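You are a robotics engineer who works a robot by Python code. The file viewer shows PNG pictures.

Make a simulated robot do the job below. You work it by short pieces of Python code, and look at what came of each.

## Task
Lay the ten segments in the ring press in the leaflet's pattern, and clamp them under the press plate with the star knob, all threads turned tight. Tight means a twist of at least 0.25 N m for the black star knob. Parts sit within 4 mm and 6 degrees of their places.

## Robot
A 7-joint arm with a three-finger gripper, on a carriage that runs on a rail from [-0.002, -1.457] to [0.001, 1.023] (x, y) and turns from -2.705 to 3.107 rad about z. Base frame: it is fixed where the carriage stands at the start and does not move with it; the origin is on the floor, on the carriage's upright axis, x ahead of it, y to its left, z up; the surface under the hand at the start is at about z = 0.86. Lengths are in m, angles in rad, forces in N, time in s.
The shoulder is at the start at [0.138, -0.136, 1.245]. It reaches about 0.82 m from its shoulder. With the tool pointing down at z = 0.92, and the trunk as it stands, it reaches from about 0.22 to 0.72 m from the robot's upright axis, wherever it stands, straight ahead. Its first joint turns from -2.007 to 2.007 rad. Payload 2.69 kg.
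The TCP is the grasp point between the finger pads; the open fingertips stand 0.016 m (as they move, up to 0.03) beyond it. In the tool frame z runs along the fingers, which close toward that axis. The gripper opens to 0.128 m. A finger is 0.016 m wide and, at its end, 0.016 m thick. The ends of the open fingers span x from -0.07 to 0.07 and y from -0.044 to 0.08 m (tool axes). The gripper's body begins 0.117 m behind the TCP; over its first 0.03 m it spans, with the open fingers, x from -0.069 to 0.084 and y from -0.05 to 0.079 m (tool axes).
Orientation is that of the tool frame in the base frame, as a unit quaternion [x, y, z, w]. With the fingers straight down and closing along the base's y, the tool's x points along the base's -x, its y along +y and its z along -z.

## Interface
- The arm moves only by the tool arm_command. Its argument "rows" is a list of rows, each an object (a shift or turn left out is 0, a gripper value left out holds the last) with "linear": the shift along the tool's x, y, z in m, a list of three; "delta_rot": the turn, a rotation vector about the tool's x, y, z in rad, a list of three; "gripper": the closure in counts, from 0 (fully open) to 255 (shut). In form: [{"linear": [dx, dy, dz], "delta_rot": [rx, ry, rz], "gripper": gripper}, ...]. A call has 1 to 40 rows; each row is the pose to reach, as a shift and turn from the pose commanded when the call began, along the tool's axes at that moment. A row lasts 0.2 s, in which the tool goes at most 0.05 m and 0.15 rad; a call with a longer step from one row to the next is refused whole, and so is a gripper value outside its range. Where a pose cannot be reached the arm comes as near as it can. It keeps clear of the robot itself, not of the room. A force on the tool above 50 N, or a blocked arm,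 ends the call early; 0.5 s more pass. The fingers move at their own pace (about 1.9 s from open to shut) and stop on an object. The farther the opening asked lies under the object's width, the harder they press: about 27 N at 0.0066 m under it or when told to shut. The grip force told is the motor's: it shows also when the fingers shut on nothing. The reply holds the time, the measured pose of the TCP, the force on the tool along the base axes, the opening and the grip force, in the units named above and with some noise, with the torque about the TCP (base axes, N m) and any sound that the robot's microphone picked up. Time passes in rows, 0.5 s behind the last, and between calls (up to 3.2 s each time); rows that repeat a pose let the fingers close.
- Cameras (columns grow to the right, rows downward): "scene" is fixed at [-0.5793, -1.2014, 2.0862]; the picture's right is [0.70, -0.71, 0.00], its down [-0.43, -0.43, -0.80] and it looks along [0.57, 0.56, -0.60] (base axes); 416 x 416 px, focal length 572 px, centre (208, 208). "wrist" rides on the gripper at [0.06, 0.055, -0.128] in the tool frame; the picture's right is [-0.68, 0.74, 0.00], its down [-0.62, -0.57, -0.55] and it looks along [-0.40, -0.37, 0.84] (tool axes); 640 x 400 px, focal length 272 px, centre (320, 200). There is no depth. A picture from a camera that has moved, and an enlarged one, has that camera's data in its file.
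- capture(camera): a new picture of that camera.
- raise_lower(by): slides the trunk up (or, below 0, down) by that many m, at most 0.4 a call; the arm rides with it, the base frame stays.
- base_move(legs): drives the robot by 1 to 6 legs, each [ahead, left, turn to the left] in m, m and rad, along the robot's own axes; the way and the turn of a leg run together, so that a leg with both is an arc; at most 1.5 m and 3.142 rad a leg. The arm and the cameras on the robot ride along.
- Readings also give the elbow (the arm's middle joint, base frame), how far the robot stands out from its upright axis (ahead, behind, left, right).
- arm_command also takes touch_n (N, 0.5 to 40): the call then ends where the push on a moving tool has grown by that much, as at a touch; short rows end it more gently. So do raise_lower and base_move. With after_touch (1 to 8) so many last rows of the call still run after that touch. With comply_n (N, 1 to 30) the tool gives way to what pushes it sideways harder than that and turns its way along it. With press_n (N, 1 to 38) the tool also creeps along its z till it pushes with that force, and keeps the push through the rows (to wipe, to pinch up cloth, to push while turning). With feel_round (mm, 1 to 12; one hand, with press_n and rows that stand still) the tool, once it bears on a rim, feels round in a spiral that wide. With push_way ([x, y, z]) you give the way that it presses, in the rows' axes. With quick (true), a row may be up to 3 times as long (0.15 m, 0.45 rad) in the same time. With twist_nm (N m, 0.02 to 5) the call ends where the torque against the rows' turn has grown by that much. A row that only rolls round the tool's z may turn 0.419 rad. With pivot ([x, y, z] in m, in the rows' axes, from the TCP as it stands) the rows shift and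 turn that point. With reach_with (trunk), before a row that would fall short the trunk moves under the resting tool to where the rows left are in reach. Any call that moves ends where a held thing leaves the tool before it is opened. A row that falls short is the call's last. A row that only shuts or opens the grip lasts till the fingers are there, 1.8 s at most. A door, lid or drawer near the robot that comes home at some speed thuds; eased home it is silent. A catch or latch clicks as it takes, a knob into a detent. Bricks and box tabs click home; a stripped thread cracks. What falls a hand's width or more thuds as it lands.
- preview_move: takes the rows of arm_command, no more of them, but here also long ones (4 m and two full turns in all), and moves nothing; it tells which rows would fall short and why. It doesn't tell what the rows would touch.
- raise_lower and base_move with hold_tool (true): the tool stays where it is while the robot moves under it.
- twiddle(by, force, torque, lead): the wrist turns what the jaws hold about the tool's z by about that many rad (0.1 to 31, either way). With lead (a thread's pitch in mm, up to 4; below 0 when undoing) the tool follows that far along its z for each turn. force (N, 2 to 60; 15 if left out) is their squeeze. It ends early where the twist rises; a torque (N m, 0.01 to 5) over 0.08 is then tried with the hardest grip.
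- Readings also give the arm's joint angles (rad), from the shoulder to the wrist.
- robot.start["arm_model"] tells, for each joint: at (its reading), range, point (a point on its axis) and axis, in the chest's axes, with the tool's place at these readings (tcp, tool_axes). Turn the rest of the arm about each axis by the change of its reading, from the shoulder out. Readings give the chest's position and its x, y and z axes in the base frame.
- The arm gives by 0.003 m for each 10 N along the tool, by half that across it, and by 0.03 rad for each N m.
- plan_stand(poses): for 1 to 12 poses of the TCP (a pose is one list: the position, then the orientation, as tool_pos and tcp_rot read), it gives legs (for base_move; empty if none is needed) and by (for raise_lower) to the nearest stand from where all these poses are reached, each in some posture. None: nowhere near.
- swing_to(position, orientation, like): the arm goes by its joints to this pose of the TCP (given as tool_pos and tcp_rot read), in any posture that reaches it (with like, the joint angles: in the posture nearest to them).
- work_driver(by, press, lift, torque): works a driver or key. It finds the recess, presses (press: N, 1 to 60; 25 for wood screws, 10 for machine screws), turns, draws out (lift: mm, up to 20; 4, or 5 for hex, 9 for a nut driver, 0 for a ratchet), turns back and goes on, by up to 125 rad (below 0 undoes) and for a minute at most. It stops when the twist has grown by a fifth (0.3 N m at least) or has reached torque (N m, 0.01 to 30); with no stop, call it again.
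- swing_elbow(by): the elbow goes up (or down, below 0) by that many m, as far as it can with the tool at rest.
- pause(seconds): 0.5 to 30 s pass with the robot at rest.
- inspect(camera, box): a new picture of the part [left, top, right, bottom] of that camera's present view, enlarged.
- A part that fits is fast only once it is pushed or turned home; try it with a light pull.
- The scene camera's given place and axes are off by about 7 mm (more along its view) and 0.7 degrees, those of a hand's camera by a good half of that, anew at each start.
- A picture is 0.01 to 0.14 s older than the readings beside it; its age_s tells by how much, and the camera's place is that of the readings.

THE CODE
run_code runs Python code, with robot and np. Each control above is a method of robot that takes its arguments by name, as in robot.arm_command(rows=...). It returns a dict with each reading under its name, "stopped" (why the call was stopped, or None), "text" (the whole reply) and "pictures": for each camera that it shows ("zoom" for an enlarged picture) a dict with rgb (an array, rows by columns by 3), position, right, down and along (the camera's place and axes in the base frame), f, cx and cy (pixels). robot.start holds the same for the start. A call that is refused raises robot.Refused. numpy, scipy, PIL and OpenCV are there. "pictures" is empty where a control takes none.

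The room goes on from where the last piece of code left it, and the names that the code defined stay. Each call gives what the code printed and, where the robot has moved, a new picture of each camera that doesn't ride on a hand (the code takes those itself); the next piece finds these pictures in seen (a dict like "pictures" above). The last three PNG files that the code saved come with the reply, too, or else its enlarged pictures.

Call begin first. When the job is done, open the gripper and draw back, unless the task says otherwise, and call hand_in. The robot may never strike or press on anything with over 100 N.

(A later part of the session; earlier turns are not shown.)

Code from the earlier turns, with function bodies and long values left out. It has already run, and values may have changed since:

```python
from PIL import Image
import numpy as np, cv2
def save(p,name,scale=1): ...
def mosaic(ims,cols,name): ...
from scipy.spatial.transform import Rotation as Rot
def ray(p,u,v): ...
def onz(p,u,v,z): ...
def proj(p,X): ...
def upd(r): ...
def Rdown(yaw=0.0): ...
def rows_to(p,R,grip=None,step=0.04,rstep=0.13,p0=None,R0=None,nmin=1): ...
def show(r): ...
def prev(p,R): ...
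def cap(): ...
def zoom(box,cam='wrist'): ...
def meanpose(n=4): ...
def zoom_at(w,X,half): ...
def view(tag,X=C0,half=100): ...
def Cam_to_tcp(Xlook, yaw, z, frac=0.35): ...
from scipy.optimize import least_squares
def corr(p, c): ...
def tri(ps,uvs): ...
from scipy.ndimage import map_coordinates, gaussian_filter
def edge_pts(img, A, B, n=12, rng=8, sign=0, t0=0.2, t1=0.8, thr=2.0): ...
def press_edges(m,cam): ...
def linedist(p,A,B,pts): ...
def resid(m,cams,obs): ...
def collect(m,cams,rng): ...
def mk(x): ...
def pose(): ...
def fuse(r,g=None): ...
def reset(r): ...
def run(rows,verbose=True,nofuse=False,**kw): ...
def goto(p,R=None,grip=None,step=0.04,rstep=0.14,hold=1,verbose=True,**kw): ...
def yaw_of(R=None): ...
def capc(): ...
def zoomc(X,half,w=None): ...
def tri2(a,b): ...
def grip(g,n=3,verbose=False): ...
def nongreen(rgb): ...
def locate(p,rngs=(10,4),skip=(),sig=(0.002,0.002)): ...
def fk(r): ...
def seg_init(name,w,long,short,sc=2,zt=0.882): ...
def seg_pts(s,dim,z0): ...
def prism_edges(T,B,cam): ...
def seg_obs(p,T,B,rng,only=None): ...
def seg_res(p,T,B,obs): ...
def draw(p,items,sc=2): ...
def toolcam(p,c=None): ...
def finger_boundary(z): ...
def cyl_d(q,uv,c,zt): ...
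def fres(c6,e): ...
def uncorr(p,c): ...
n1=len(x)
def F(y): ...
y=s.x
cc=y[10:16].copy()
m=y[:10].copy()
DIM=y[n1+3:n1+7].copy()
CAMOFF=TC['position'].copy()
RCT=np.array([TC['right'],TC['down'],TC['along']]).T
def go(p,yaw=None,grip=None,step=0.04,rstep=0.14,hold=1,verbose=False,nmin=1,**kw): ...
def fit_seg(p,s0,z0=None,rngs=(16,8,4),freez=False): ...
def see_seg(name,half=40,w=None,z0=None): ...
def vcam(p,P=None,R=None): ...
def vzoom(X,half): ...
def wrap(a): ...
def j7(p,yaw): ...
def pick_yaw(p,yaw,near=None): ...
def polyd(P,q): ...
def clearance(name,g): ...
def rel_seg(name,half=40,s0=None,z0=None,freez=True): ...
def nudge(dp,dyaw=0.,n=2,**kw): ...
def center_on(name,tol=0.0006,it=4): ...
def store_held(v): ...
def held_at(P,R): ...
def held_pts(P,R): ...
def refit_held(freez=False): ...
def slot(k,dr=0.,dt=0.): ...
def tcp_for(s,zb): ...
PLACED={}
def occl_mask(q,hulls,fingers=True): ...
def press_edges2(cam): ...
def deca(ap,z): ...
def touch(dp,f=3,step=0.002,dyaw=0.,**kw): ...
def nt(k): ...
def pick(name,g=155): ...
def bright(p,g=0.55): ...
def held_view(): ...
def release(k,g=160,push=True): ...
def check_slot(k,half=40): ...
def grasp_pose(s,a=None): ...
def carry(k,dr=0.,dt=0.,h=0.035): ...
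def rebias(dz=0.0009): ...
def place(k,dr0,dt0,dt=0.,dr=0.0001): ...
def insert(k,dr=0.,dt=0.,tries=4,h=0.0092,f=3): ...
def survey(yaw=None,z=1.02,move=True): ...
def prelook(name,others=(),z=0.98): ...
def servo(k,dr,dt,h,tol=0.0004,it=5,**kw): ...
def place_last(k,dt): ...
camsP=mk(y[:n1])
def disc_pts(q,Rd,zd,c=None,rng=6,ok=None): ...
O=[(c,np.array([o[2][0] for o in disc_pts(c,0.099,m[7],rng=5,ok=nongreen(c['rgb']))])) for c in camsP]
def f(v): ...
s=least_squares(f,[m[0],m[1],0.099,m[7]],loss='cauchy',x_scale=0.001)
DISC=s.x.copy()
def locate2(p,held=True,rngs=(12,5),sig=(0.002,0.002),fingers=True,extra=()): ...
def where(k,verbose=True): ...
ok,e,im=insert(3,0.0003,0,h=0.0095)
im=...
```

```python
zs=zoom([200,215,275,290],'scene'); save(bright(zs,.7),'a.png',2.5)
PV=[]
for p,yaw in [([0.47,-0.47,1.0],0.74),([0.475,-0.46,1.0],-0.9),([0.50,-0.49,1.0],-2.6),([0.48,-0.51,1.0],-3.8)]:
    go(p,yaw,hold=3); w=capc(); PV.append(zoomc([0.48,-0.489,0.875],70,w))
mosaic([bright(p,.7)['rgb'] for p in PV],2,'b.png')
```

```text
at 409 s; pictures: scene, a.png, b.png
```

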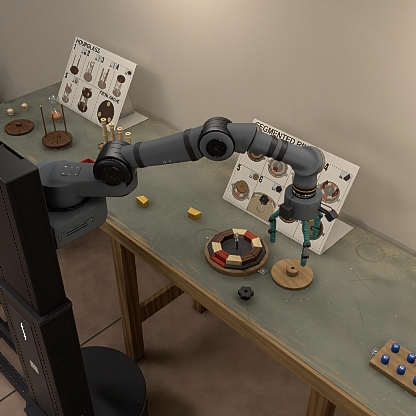

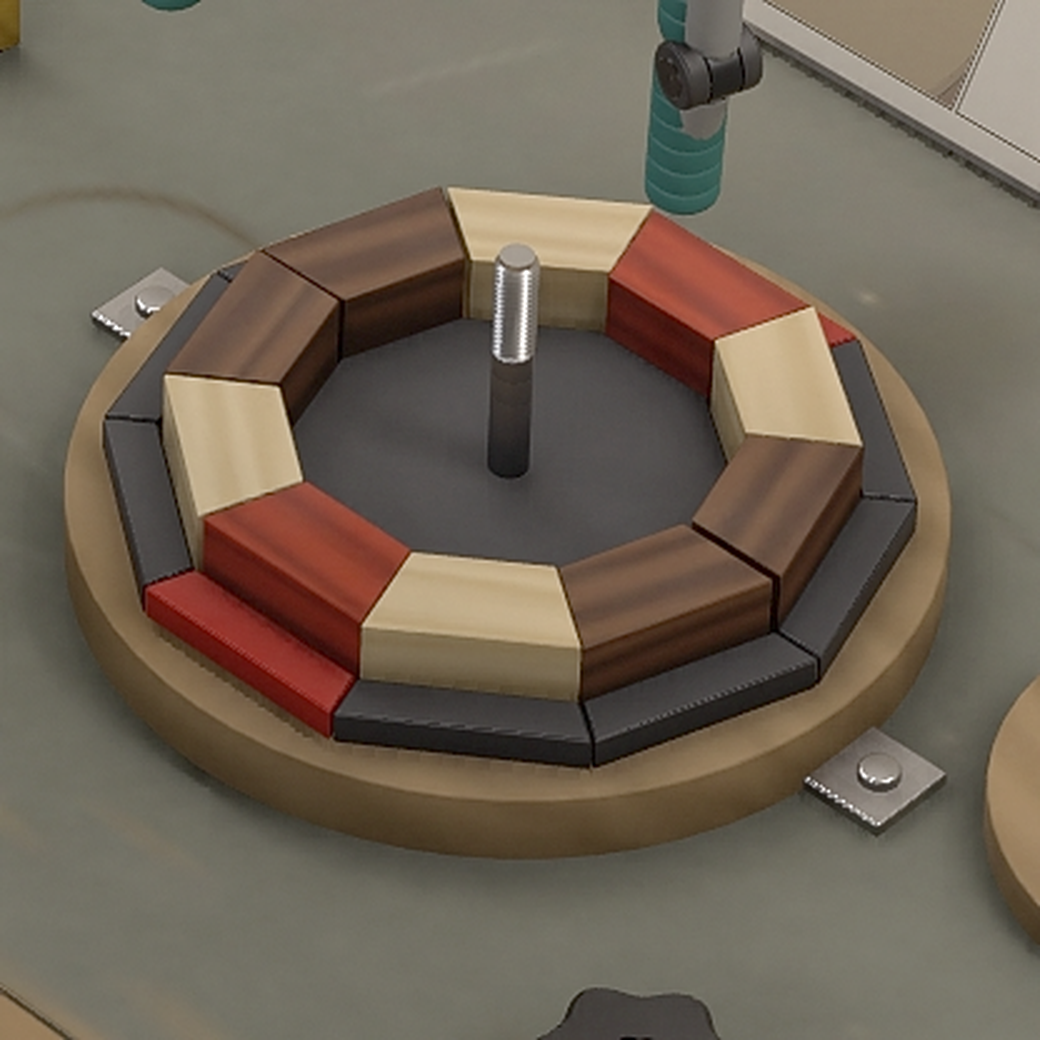

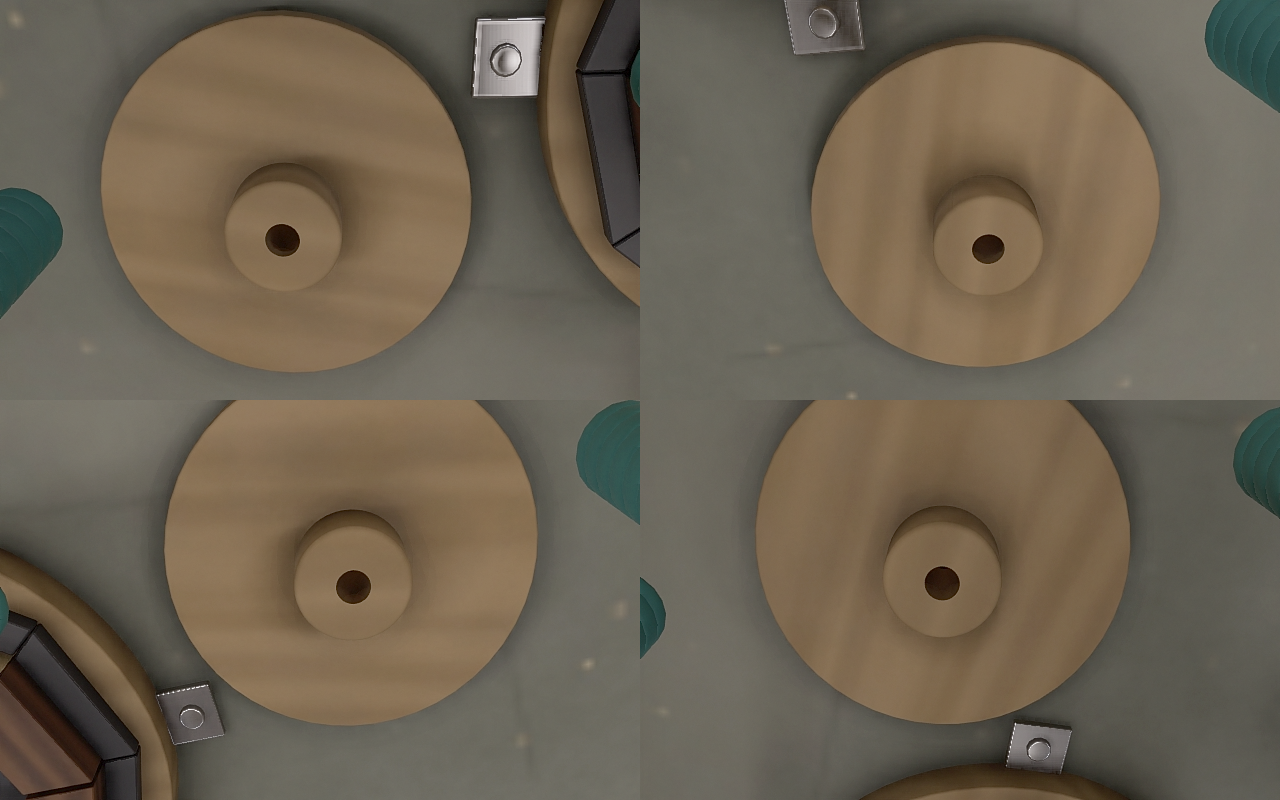

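```python
def circ_obs(q,c,Rd,z,rng,side='all',n=48,thr=1.5,ok=None):
    im=np.sqrt(q['rgb'].astype(float)+4)*20; out=[]
    for a in np.arange(n)*2*np.pi/n:
        nn=np.array([np.cos(a),np.sin(a),0]); t=np.array([-nn[1],nn[0],0]); X=np.r_[c,z]+Rd*nn
        f=np.dot(q['position']-X,nn)
        if (side=='far' and f>-0.005) or (side=='near' and f<0.01): continue
        a2,b2=proj(q,[X-0.002*t,X+0.002*t]); pts=edge_pts(im,a2,b2,n=1,t0=.5,t1=.5,rng=rng,thr=thr)
        if len(pts) and (ok is None or ok[int(pts[0][1]),int(pts[0][0])]): out.append(pts[0])
    return np.array(out).reshape(-1,2)
def onzv(q,uv,z):
    d=np.array(q['along'])+((uv[:,0]-q['cx'])/q['f'])[:,None]*np.array(q['right'])+((uv[:,1]-q['cy'])/q['f'])[:,None]*np.array(q['down'])
    return q['position']+d*((z-q['position'][2])/d[:,2])[:,None]
def circ_res(q,uv,c,Rd,z): return np.linalg.norm(onzv(q,uv,z)[:,:2]-c,axis=1)-Rd
X=tri(PV,[(283,240),(348,249),(353,187),(302,183)]); print(X)
pl=np.r_[X[:2],0.0053,X[2],0.0178,0.06,0.868,np.zeros(12)]
for rng in (10,5,3):
    cams=[corr(q,np.r_[pl[7+3*i:10+3*i],0,0,0]) for i,q in enumerate(PV)]
    O=[(circ_obs(q,pl[:2],pl[2],pl[3],rng),circ_obs(q,pl[:2],pl[4],pl[3],rng),circ_obs(q,pl[:2],pl[5],pl[6],rng,'far'),circ_obs(q,pl[:2],pl[4],pl[6],rng,'near')) for q in cams]
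    def f(v):
        out=[v[7:]/0.0008*3]
        for i,o in enumerate(O):
            q=corr(PV[i],np.r_[v[7+3*i:10+3*i],0,0,0])
            out+=[circ_res(q,o[0],v[:2],v[2],v[3])/1e-4,circ_res(q,o[1],v[:2],v[4],v[3])/1e-4,circ_res(q,o[2],v[:2],v[5],v[6])/1e-4,circ_res(q,o[3],v[:2],v[4],v[6])/2e-4]
        return np.concatenate(out)
    s=least_squares(f,pl,loss='soft_l1',f_scale=2,x_scale=0.001); pl=s.x; print(pl[:7].round(4),np.median(abs(s.fun)).round(2),(pl[7:]*1e3).round(1))
for i in (3,5,9):
    q=camsP[i]; o=circ_obs(q,m[:2],0.0045,m[9],4,'far'); print(np.median(circ_res(q,o,m[:2],0,m[9])))
```

```text
[ 0.4877177  -0.50047221  0.8909443 ]
[ 0.4876 -0.5003  0.0055  0.8921  0.0184  0.0619  0.8722] 1.81 [-0.3  0.7  0.8 -0.6  0.2  0.2 -0.2  0.6  1.9 -0.6  0.3 -0.4]
[ 0.4877 -0.5004  0.0055  0.8918  0.0184  0.062   0.8721] 1.47 [-0.3  0.7  0.4 -0.6  0.1  0.1 -0.3  0.6  1.6 -0.7  0.1 -0.3]
[ 0.4877 -0.5004  0.0055  0.8917  0.0184  0.0621  0.8721] 1.43 [-0.3  0.7  0.4 -0.6  0.1  0.1 -0.3  0.6  1.6 -0.6  0.1 -0.3]
0.004435026127584826
0.004486488797833257
0.004315436935117548
at 409 s; pictures: none, as the robot has not moved
```

```python
PL=pl[:7].copy()
def see_hub(c,zt,half=35,rngs=(20,8,4)):
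    z,wv,real=vzoom(np.r_[c,zt],half); v=np.r_[c,zt]; ok=nongreen(z['rgb'])
    zp=zt+0.7*(pose()[0][2]-real[2])
    # start from the dark hole
    g=gaussian_filter(z['rgb'].astype(float).sum(2),4); u0,v0=proj(z,v)[0]
    yy,xx_=np.mgrid[:400,:640]; near=((xx_-u0)**2+(yy-v0)**2<70**2)&ok
    thr=(np.percentile(g[near],10)+np.percentile(g[near],70))/2; mk_=near&(g<thr)
    v[:2]=onz(z,xx_[mk_].mean()+.5,yy[mk_].mean()+.5,zt)[:2]
    for rng in rngs:
        o0=circ_obs(z,v[:2],PL[2],v[2],rng,ok=ok); o1=circ_obs(z,v[:2],PL[4],v[2],rng,ok=ok)
        s=least_squares(lambda v:np.r_[circ_res(z,o0,v[:2],PL[2],v[2])/1e-4,circ_res(z,o1,v[:2],PL[4],v[2])/1.5e-4,(v[2]-zp)/0.0003],v,loss='cauchy',f_scale=2,x_scale=0.001); v=s.x
    th=np.linspace(0,2*np.pi,60); C=lambda r:np.c_[v[0]+r*np.cos(th),v[1]+r*np.sin(th),np.full(60,v[2])]
    print(' hub - tcp',((v-pose()[0])*1e3).round(1),len(o0),len(o1),np.median(abs(s.fun)).round(2))
    return v,draw(bright(z,.7),[(C(PL[2]),(0,255,0)),(C(PL[4]),(0,255,0))],1)
go([PL[0],PL[1],1.0],-0.9,grip=140,hold=0); go([PL[0],PL[1],0.935],hold=2)
v,im0=see_hub(PL[:2],PL[3])
go([v[0],v[1],0.93],hold=0)
r=touch([0,0,0.906-pose()[0][2]],4,step=0.005)
for i in range(3):
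    v,im1=see_hub(v[:2],PL[3]); d=v[:2]-pose()[0][:2]
    if np.linalg.norm(d)<0.0007: break
    nudge([*d,0],n=1)
mosaic([im0,im1],2,'a.png')
```

```text
hub - tcp [  2.2   1.1 -41. ] 48 48 0.96
 touch went [  0.   0. -24.] F [0.6, -0.3, -1.0] T [0.0, 0.02, 0.03] w 0.0578  []
 hub - tcp [ -1.7   0.6 -14.1] 48 46 0.62
 hub - tcp [  0.6   0.2 -14. ] 48 45 0.56
at 418 s; pictures: scene, a.png
```

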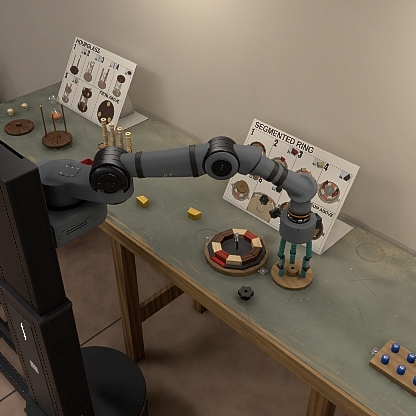

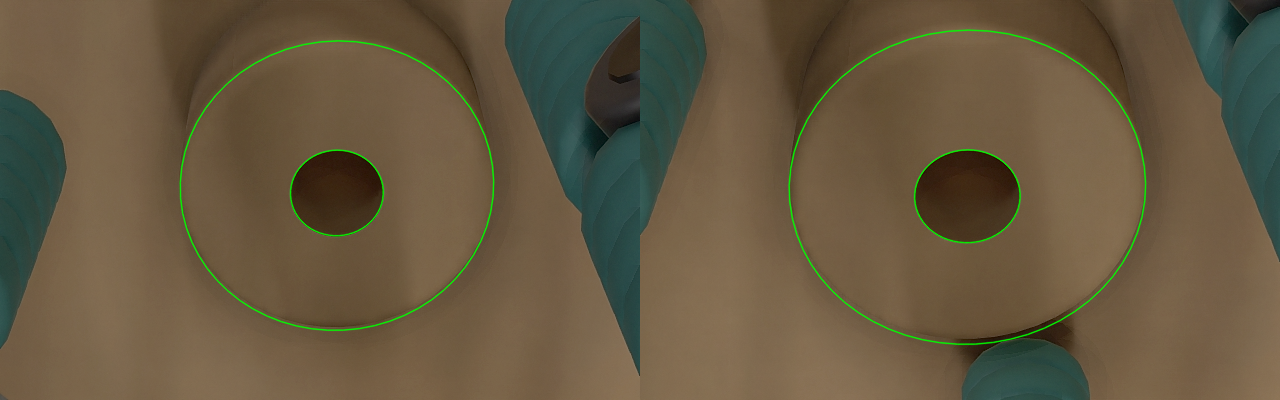

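```python
r=run([{'gripper':x_} for x_ in (155,168,175,180,186,192,200,200)],verbose=True)
v,im0=see_hub(pose()[0][:2],PL[3])
HP=pose()[1].inv().apply(v-pose()[0]); print(HP)
go(pose()[0]+[0,0,0.02],step=0.007,hold=0); r=go([*pose()[0][:2],1.02],step=0.03,hold=2,verbose=True)
r=go([m[0],m[1],1.015],step=0.025,hold=3,verbose=True)
P,R=pose(); v,im1=see_hub(P[:2],P[2]-HP[2])
mosaic([im0,im1],2,'a.png'); save(bright(cap(),.7),'b.png',2)
```

```text
pos [ 0.4874 -0.4991  0.9053] q [ 0.434  0.901 -0.002  0.002] F [0.6, -0.2, -0.1] T [-0.02, 0.13, -0.02] w 0.0377 ff 26.4 stop None
   est [ 0.4879 -0.4985  0.906 ] err [-0.5 -0.6 -0.7]
 hub - tcp [  0.2   1.3 -13.9] 48 26 0.3
[0.00092502 0.00095926 0.01392244]
pos [ 0.4894 -0.4984  1.0203] q [ 0.434  0.901 -0.001 -0.001] F [0.2, -0.1, -1.5] T [-0.01, 0.0, 0.04] w 0.0377 ff 26.0 stop None
   est [ 0.4883 -0.4984  1.0201] err [1.4 0.  0.3]
pos [ 0.4388 -0.3166  1.0154] q [ 0.435  0.901 -0.001 -0.001] F [0.0, 0.3, -1.5] T [-0.01, 0.01, -0.01] w 0.0377 ff 26.4 stop None
   est [ 0.4399 -0.3177  1.0151] err [-1.3  1.4  0.4]
 hub - tcp [  0.1   0.9 -14.7] 48 27 0.38
at 425 s; pictures: scene, a.png, b.png
```

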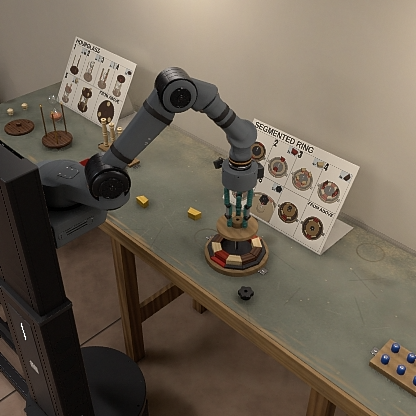

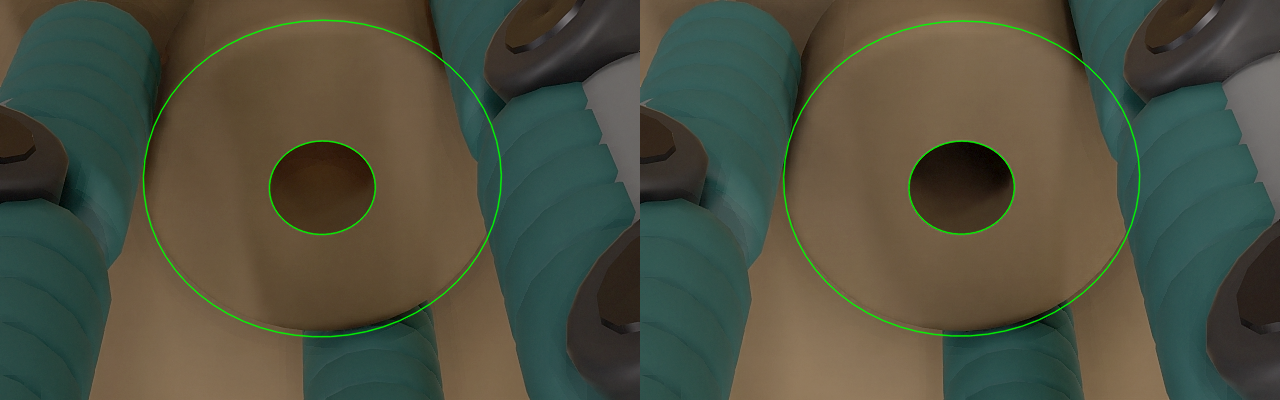

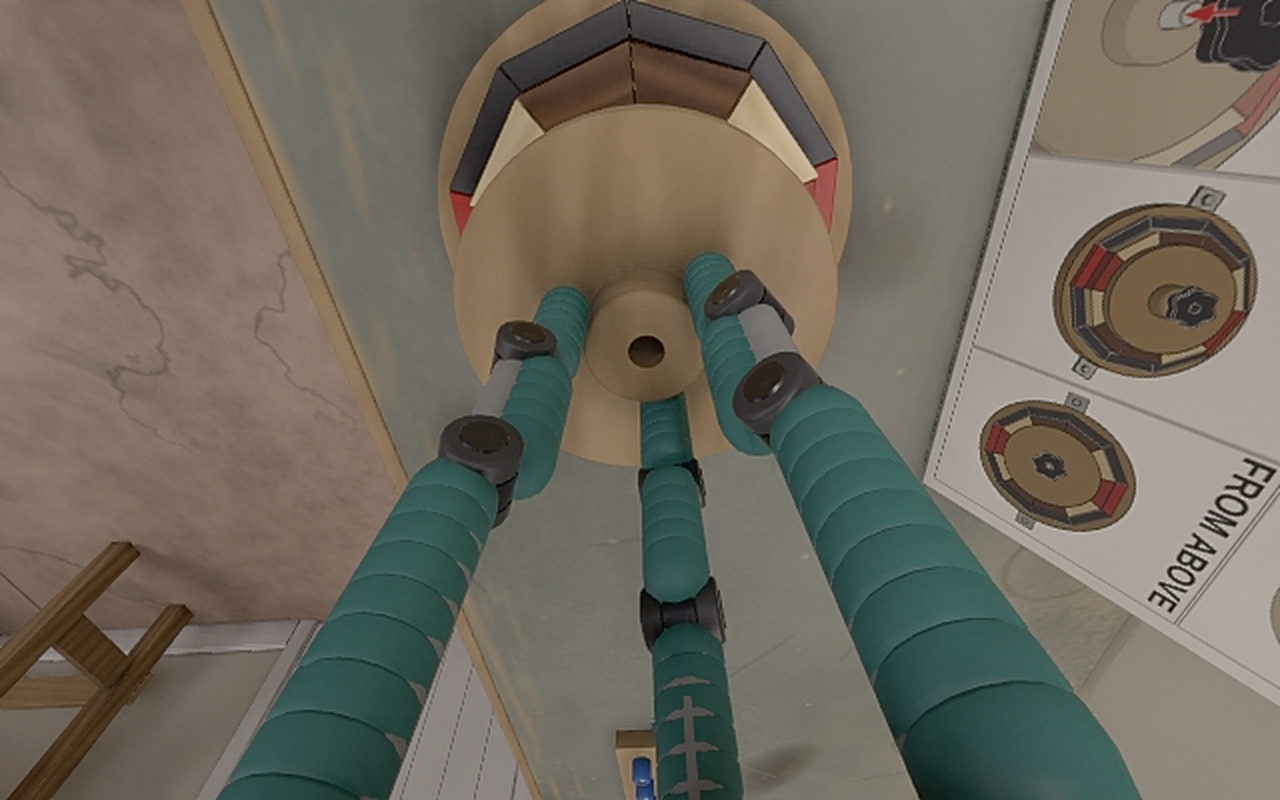

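```python
def disc_hull(rad,d0,d1):
    th=np.linspace(0,2*np.pi,24,endpoint=False)
    return lambda Pt,Rt:Pt+Rt.apply(np.vstack([np.c_[rad*np.cos(th),rad*np.sin(th),np.full(24,d)] for d in (d0,d1)]))
EXTRA=[disc_hull(0.063,0.034,0.047)]
def where_c(box=(170,0,470,188),off=np.zeros(3)):
    z=corr(zoom(box),cc)
    q,Pt,Rt,info,pts=locate2(z,held=False,extra=EXTRA)
    X=Pt+Rt.apply(off); e=X-[m[0],m[1],0]
    print(' centre err %.1f %.1f z %.4f'%(e[0]*1e3,e[1]*1e3,e[2]),'tilt',np.degrees(Rt.apply([0,0,1])[:2]).round(1),info)
    im=draw(bright(q,.7),[(deca(m[3],m[6]),(255,255,0))],2)
    for u,v_ in pts: cv2.circle(im,(int(u*2),int(v_*2)),2,(255,0,255),-1)
    return e,im,info
def servo_c(z,tol=0.0004,it=6,**kw):
    for i in range(it):
        e,im,info=where_c(**kw); d=np.array([0,0,z])-e
        if info[0]<25 or info[2]<0.7: Image.fromarray(im).save('a.png'); raise RuntimeError('poor fit')
        if (np.linalg.norm(d[:2])<tol and abs(d[2])<0.001) or i==it-1: break
        g=1.0 if np.linalg.norm(d[:2])>0.0015 else 0.75
        r=nudge([g*d[0],g*d[1],d[2]],n=1,touch_n=4)
        if r['stopped']: show(r); return where_c(**kw)[:2]
    return e,im
servo_c(1.0,it=2)
e,im=servo_c(0.9952,it=7)
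r=touch([0,0,-0.010],3,step=0.005)
e,im,info=where_c(); Image.fromarray(im).save('a.png')
zs=zoom([205,195,270,260],'scene'); save(bright(zs,.7),'b.png',2)
```

```text
centre err -0.8 0.3 z 1.0170 tilt [-0.1 -0.1] (74, 0.1, 1.0)
 centre err 1.0 -0.3 z 1.0007 tilt [-0.1 -0.1] (76, 0.08, 1.0)
 centre err 1.0 -0.3 z 1.0007 tilt [-0.1 -0.1] (76, 0.08, 1.0)
 centre err 0.9 -0.7 z 0.9945 tilt [-0.2 -0.1] (79, 0.08, 1.0)
 centre err -0.1 0.1 z 0.9956 tilt [-0.1 -0.1] (79, 0.08, 1.0)
 touch went [  0.   0. -10.] F [-0.2, 0.1, -0.7] T [0.0, 0.02, 0.02] w 0.0377  []
 centre err -0.2 0.2 z 0.9853 tilt [-0.2 -0. ] (84, 0.08, 1.0)
at 428 s; pictures: scene, a.png, b.png
```

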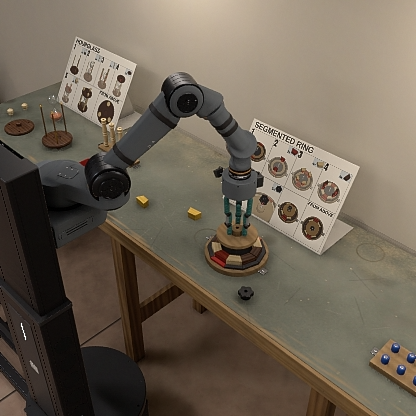

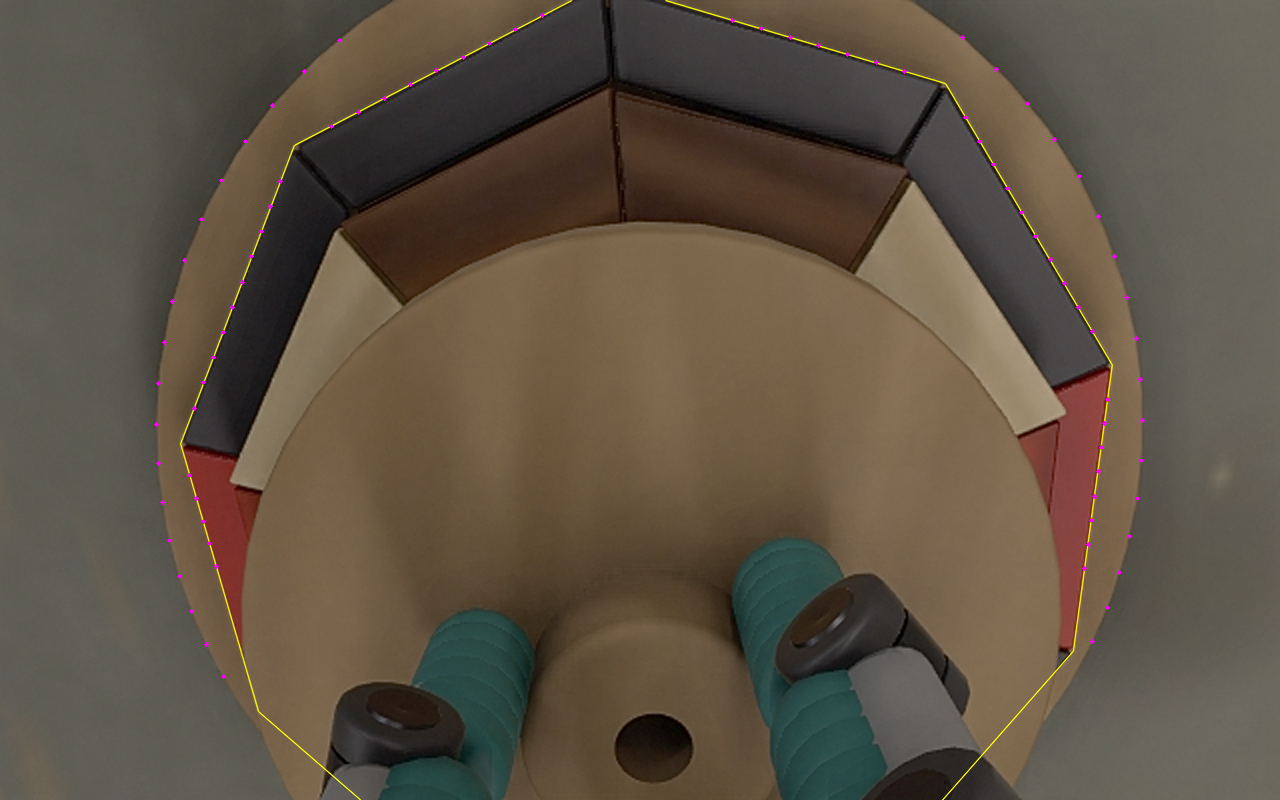

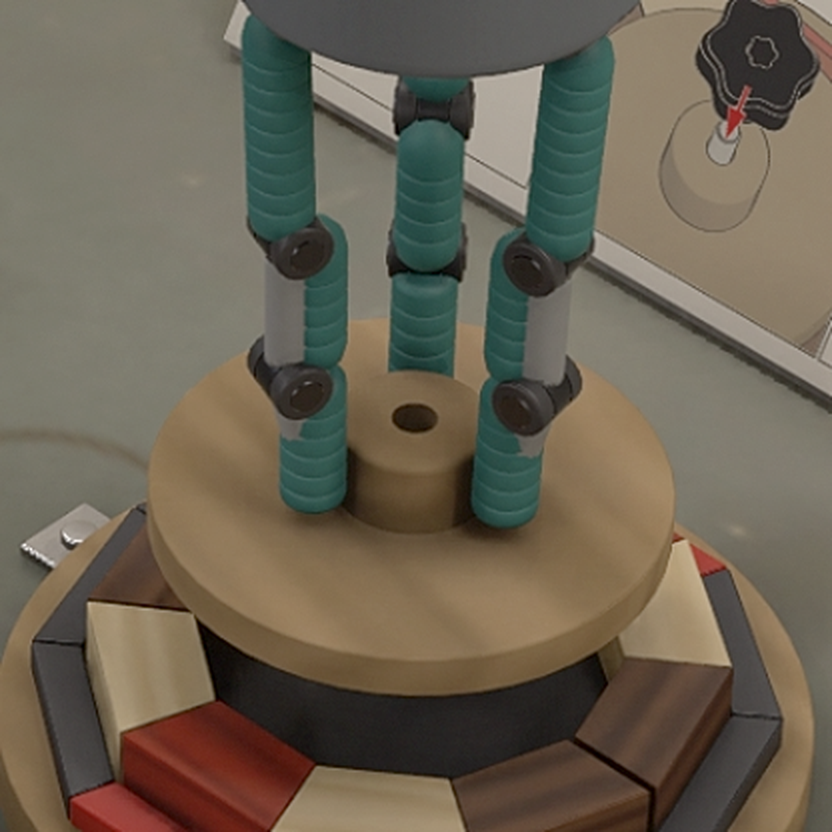

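```python
for i in range(8):
    dz=max(-0.012,0.946-e[2])
    r=touch([-0.7*e[0],-0.7*e[1],dz],6,step=0.004)
    e,im,info=where_c()
    if e[2]<0.9505 and r['stopped']: break
r=robot.pause(seconds=1); show(r)
Image.fromarray(im).save('a.png')
zs=zoom([205,205,270,270],'scene'); save(bright(zs,.7),'b.png',2)
```

```text
touch went [  0.1  -0.2 -12. ] F [0.8, 0.5, 0.6] T [0.12, -0.03, 0.0] w 0.0377  []
 centre err -0.2 -1.2 z 0.9733 tilt [-0.1 -0. ] (89, 0.08, 1.0)
 touch went [  0.1   0.9 -12. ] F [-1.6, 0.5, -1.8] T [0.0, 0.01, -0.01] w 0.0377  []
 centre err -0.2 -0.2 z 0.9613 tilt [-0.1 -0. ] (93, 0.1, 1.0)
 touch went [  0.1   0.2 -12. ] F [2.0, -2.4, 1.7] T [-0.01, 0.02, -0.06] w 0.0377  []
 centre err -0.3 0.5 z 0.9499 tilt [-0.  -0.1] (91, 0.12, 1.0)
 touch went [0. 0. 0.] F [-0.1, -0.7, 0.4] T [-0.08, -0.05, 0.02] w 0.0377 stopped in row 1: the force on the tool  []
 centre err -0.3 0.5 z 0.9499 tilt [-0.  -0.1] (91, 0.11, 1.0)
pos [ 0.438  -0.3166  0.9489] q [ 0.434  0.901 -0.002  0.001] F [2.0, -2.0, 1.0] T [-0.03, -0.03, 0.0] w 0.0377 ff 25.7 stop None
at 434 s; pictures: scene, a.png, b.png
```

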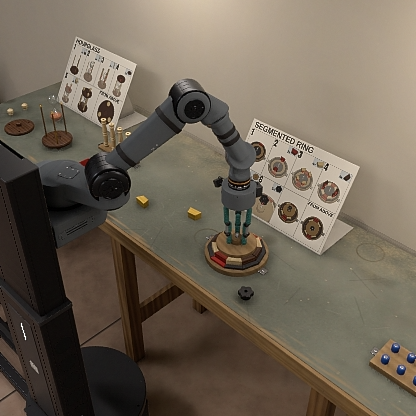

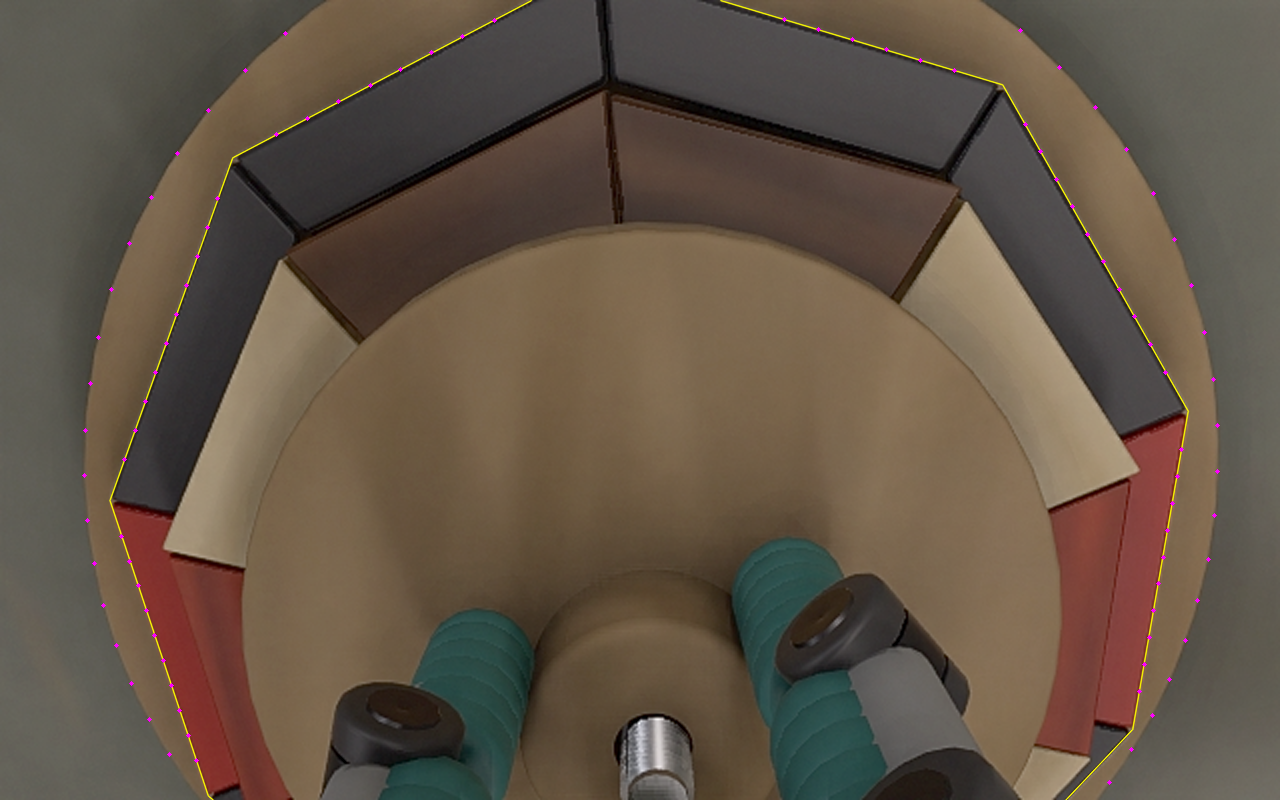

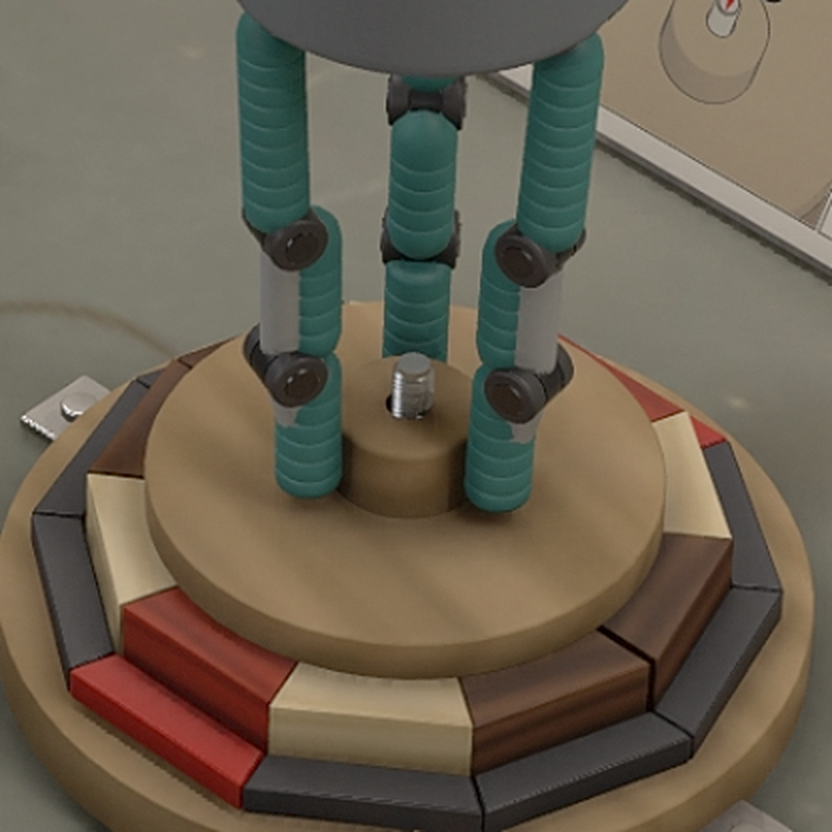

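```python
run([{'gripper':x_} for x_ in (185,175,160,140,140)],verbose=False)
go([*pose()[0][:2],1.01],step=0.02,hold=0)
zs=zoom([225,272,267,314],'scene'); save(bright(zs,.55),'a.png',2)
KV=[]
K0=np.array([0.322,-0.455,0.875])
for p,yaw in [([0.33,-0.45,0.97],-0.9),([0.34,-0.455,0.96],-2.4),([0.30,-0.47,0.96],0.9)]:
    go([p[0],p[1],max(p[2],pose()[0][2])],yaw,grip=60,hold=0); go(p,yaw,hold=3); w=capc(); KV.append(zoomc(K0,40,w))
mosaic([bright(p,.5)['rgb'] for p in KV]+[w['rgb']],2,'b.png')
```

```text
at 449 s; pictures: scene, a.png, b.png
```

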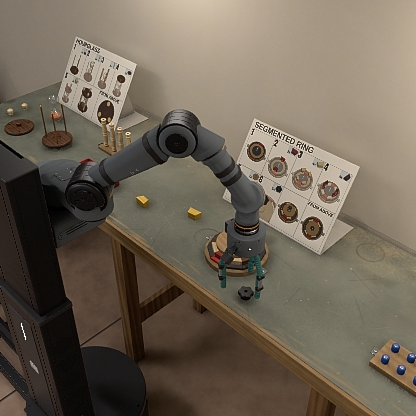

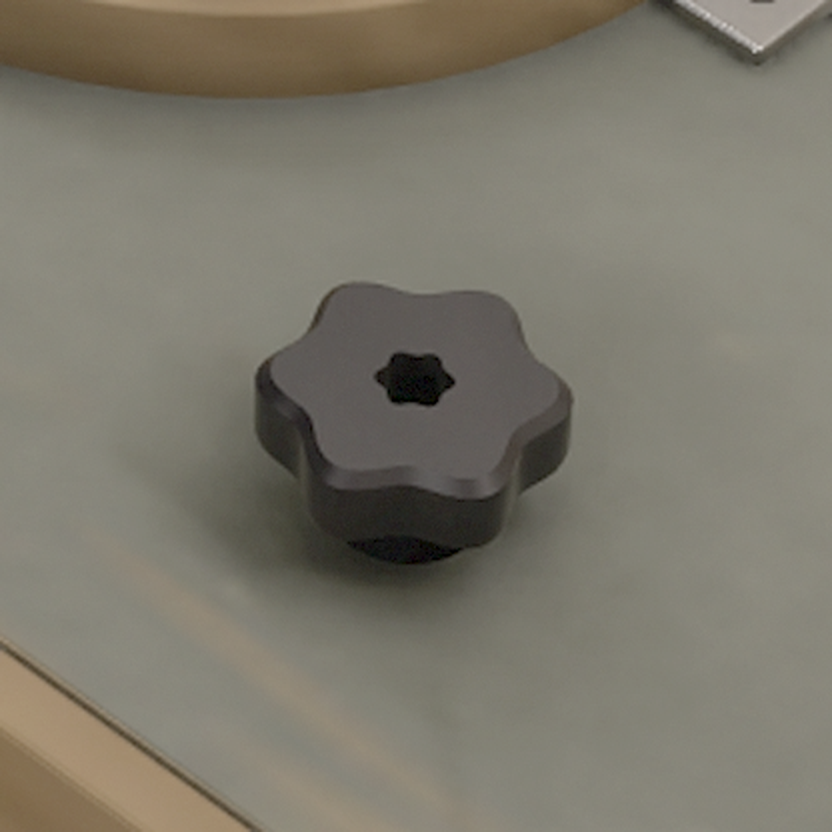

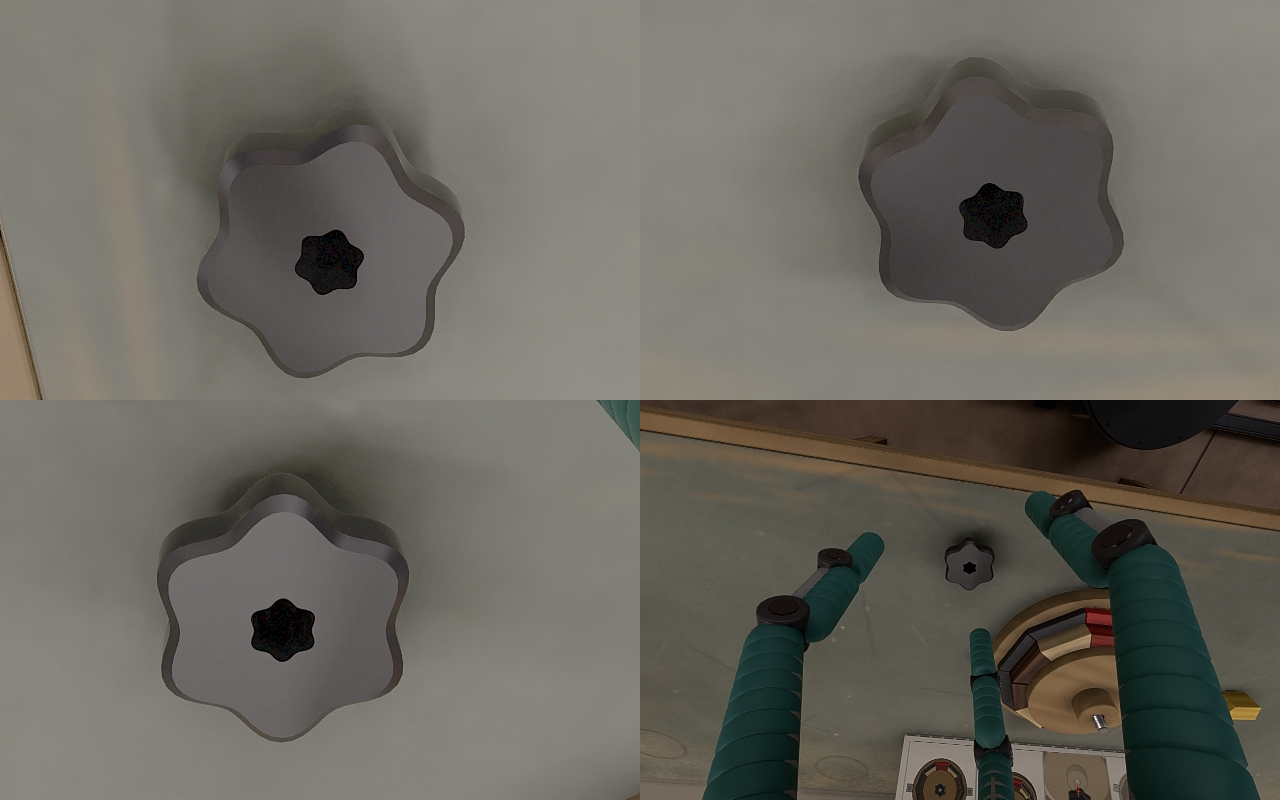

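```python
def hole_blob(z,X,rad=75):
    g=gaussian_filter(z['rgb'].astype(float).sum(2),1.2); u0,v0=proj(z,X)[0]
    mk_=(g<22).astype(np.uint8); n,lab,st,cen=cv2.connectedComponentsWithStats(mk_)
    c=[i for i in range(1,n) if st[i,4]>600 and np.hypot(cen[i,0]-u0,cen[i,1]-v0)<rad]
    i=max(c,key=lambda i:st[i,4]); M=(lab==i).astype(np.uint8)
    cs,_=cv2.findContours(M,cv2.RETR_EXTERNAL,cv2.CHAIN_APPROX_NONE); return max(cs,key=len)[:,0,:].astype(float)+.5
def star_fit(z,uv,zt):
    P=onzv(z,uv,zt)[:,:2]
    def f(v):
        d=P-v[:2]; a=np.arctan2(d[:,1],d[:,0]); return (np.linalg.norm(d,axis=1)-v[2]-v[3]*np.cos(6*a)-v[4]*np.sin(6*a))/1e-4
    v=least_squares(f,np.r_[P.mean(0),0.005,0,0],loss='soft_l1',x_scale=0.001).x
    return v[:2],v[2],np.hypot(v[3],v[4]),np.arctan2(v[4],v[3])/6
X=tri(KV,[(329,262),(353,215),(283,229)]); print(X)
for z in KV:
    uv=hole_blob(z,X); c,r0,amp,ang=star_fit(z,uv,X[2]); print(c.round(4),round(r0,5),round(amp,5),np.degrees(ang).round(1))
for u,v_ in [(283,341),(403,266),(162,265),(234,311),(331,312),(168,225),(396,226),(285,94)]:
    P=onz(KV[2],u,v_,X[2]-0.0015); d=P[:2]-X[:2]; print(np.linalg.norm(d).round(4),np.degrees(np.arctan2(d[1],d[0])).round(1))
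KN=np.r_[X,ang]
# heights from the scene close-up (px at 2x)
zs=zoom([225,272,267,314],'scene'); k=np.linalg.norm(X-zs['position'])/zs['f']/2; print('mm/px',k*1e3,'vertical',k*1e3/0.8)
```

```text
[ 0.32307043 -0.46137734  0.8848904 ]
[ 0.3227 -0.462 ] 0.00512 0.00051 9.0
[ 0.3232 -0.4608] 0.00515 0.00052 8.9
[ 0.3234 -0.4616] 0.00501 0.00051 9.1
0.0227 8.8
0.0217 77.4
0.022 -61.6
0.0186 -18.7
0.0188 34.9
0.0194 -81.7
0.0186 97.7
0.0229 -170.8
mm/px 0.14794521121822055 vertical 0.18493151402277566
at 449 s; pictures: 894_zoom.png
```

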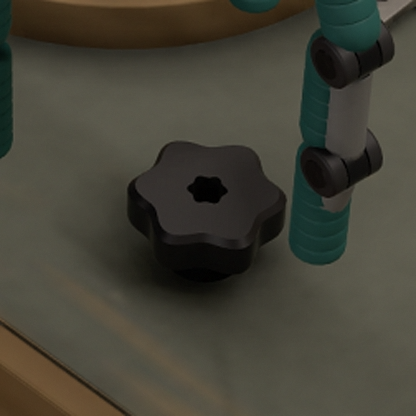

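```python
def see_knob(c,zt,half=35,adj=True):
    z,wv,real=vzoom(np.r_[c,zt],half)
    zp=zt+(0.7*(pose()[0][2]-real[2]) if adj else 0)
    uv=hole_blob(z,np.r_[c,zt],110); cc_,r0,amp,ang=star_fit(z,uv,zp)
    rel=(np.degrees(ang+np.pi/6-(np.pi/2+yaw_of()))+30)%60-30
    print(' knob - tcp',((np.r_[cc_,zp]-pose()[0])*1e3).round(1),'r %.2f'%(r0*1e3),'hollow vs finger %.1f deg'%rel,'lobe %.1f'%np.degrees(ang))
    return np.r_[cc_,zp],np.radians(rel),bright(z,.5)['rgb'],r0
yw=np.radians(9)
go([KN[0],KN[1],0.96],yw,grip=135,hold=0); go([KN[0],KN[1],0.928],hold=3)
v,rel,im0,_=see_knob(KN[:2],KN[2])
go([v[0],v[1],0.924],yw+rel,hold=0)
r=touch([0,0,0.900-pose()[0][2]],4,step=0.005)
for i in range(4):
    v,rel,im1,_=see_knob(v[:2],KN[2]); d=v[:2]-pose()[0][:2]
    if np.linalg.norm(d)<0.0006 or i==3: break
    nudge([*d,0],rel,n=1)
r=run([{'gripper':x_} for x_ in (150,162,170,175,180,186,192,200,200)],verbose=True)
v,rel,im2,_=see_knob(v[:2],KN[2]); HK=pose()[0][2]-v[2]
mosaic([im0,im1,im2],2,'a.png')
```

```text
knob - tcp [ -0.    0.1 -43.6] r 5.10 hollow vs finger 0.3 deg lobe 9.3
 touch went [  0.    0.  -24.2] F [0.3, 0.4, 0.5] T [-0.02, 0.02, -0.01] w 0.0595  []
 knob - tcp [ -0.3   0.3 -15.2] r 5.12 hollow vs finger -0.3 deg lobe 9.0
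pos [ 0.3226 -0.4609  0.8995] q [-0.08   0.997  0.     0.   ] F [-0.3, -1.3, 0.2] T [-0.02, 0.02, 0.02] w 0.0437 ff 25.9 stop None
   est [ 0.3231 -0.4607  0.9   ] err [-0.5 -0.2 -0.5]
 knob - tcp [ -0.4   0.2 -15.3] r 5.11 hollow vs finger -0.6 deg lobe 8.7
at 457 s; pictures: scene, a.png
```

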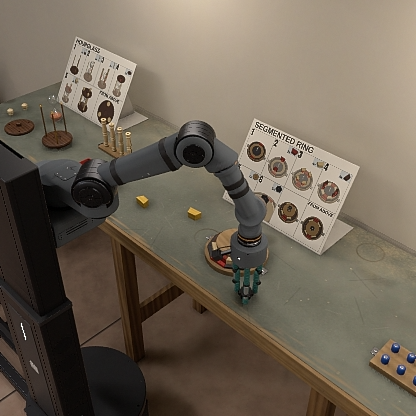

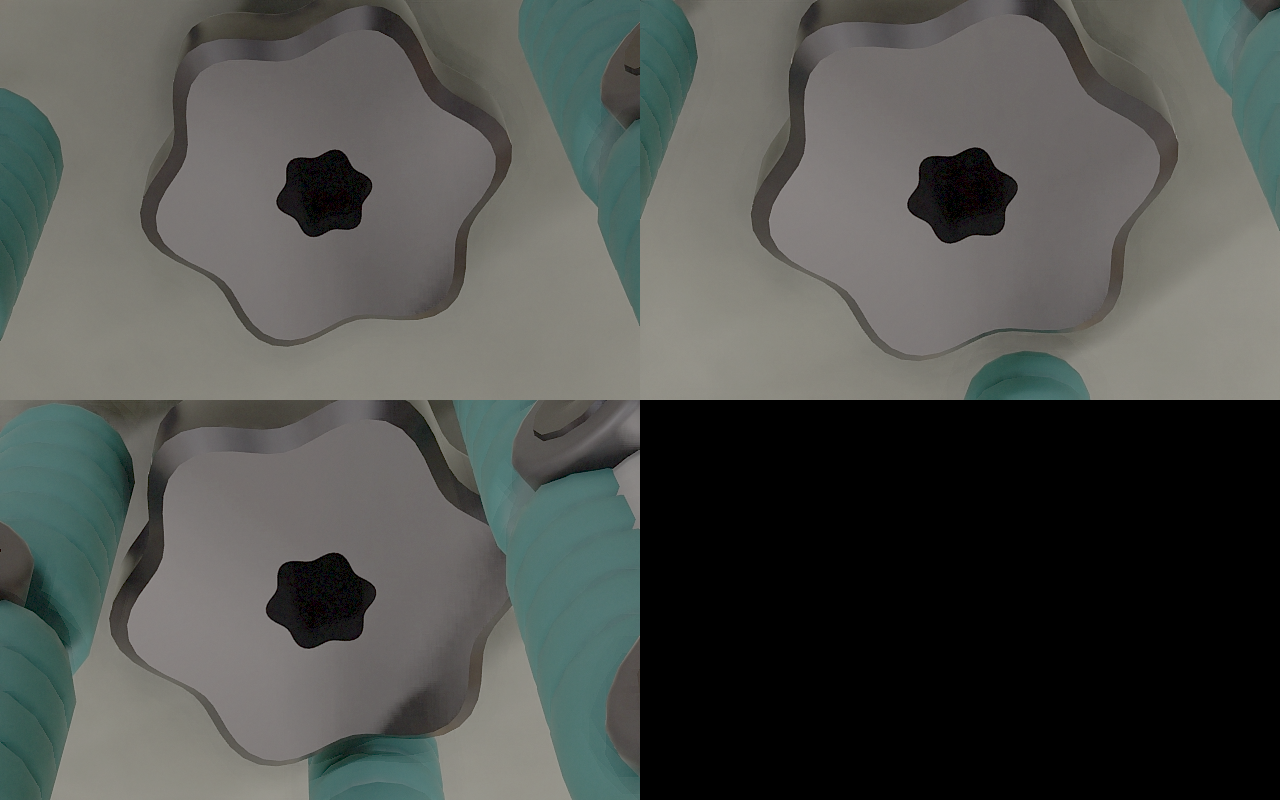

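```python
go(pose()[0]+[0,0,0.02],step=0.01,hold=0); go([*pose()[0][:2],1.015],step=0.03,hold=0)
r=go([m[0],m[1],1.01],1.5,hold=3,verbose=True); print(r['joint angles'],[l for l in r['text'].split('\n') if 'allow' in l])
P,R=pose(); v,rel,im2,_=see_knob(P[:2],P[2]-HK,adj=False)
th=np.linspace(0,2*np.pi,24,endpoint=False)
PLH=np.vstack([np.c_[m[0]+0.064*np.cos(th),m[1]+0.064*np.sin(th),np.full(24,z_)] for z_ in (0.902,0.915)])
EXTRA=[lambda Pt,Rt:PLH,disc_hull(0.023,0.015,0.03)]
servo_c(0.995,it=2)
e,im=servo_c(0.9895,it=7,tol=0.00035)
zs=zoom([220,205,260,245],'scene'); save(bright(zs,.7),'b.png',2); Image.fromarray(im).save('a.png')
```

```text
pos [ 0.4383 -0.3176  1.0094] q [-0.682  0.731 -0.001  0.001] F [0.1, -0.8, -0.8] T [0.0, 0.01, -0.02] w 0.0437 ff 26.1 stop None
   est [ 0.4398 -0.3179  1.0099] err [-1.8  0.4 -0.6]
[1.346, -0.897, 0.644, 1.782, -0.215, 0.831, -2.169] ["joints allow a turn about the tool's z of: [5.236, -0.698]"]
 knob - tcp [  1.8  -1.8 -15.3] r 3.47 hollow vs finger 22.6 deg lobe -11.4
 centre err -1.1 -0.3 z 1.0109 tilt [ 0.2 -0. ] (101, 0.06, 1.0)
 centre err 0.5 -1.1 z 0.9957 tilt [ 0.2 -0. ] (100, 0.05, 1.0)
 centre err 0.5 -1.1 z 0.9957 tilt [ 0.2 -0. ] (100, 0.06, 1.0)
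 centre err 1.0 0.6 z 0.9887 tilt [ 0.1 -0. ] (96, 0.08, 0.99)
 centre err 0.3 0.2 z 0.9890 tilt [ 0.1 -0. ] (98, 0.07, 0.99)
 centre err 0.1 -0.1 z 0.9899 tilt [0.1 0. ] (98, 0.08, 0.99)
at 464 s; pictures: scene, b.png, a.png
```

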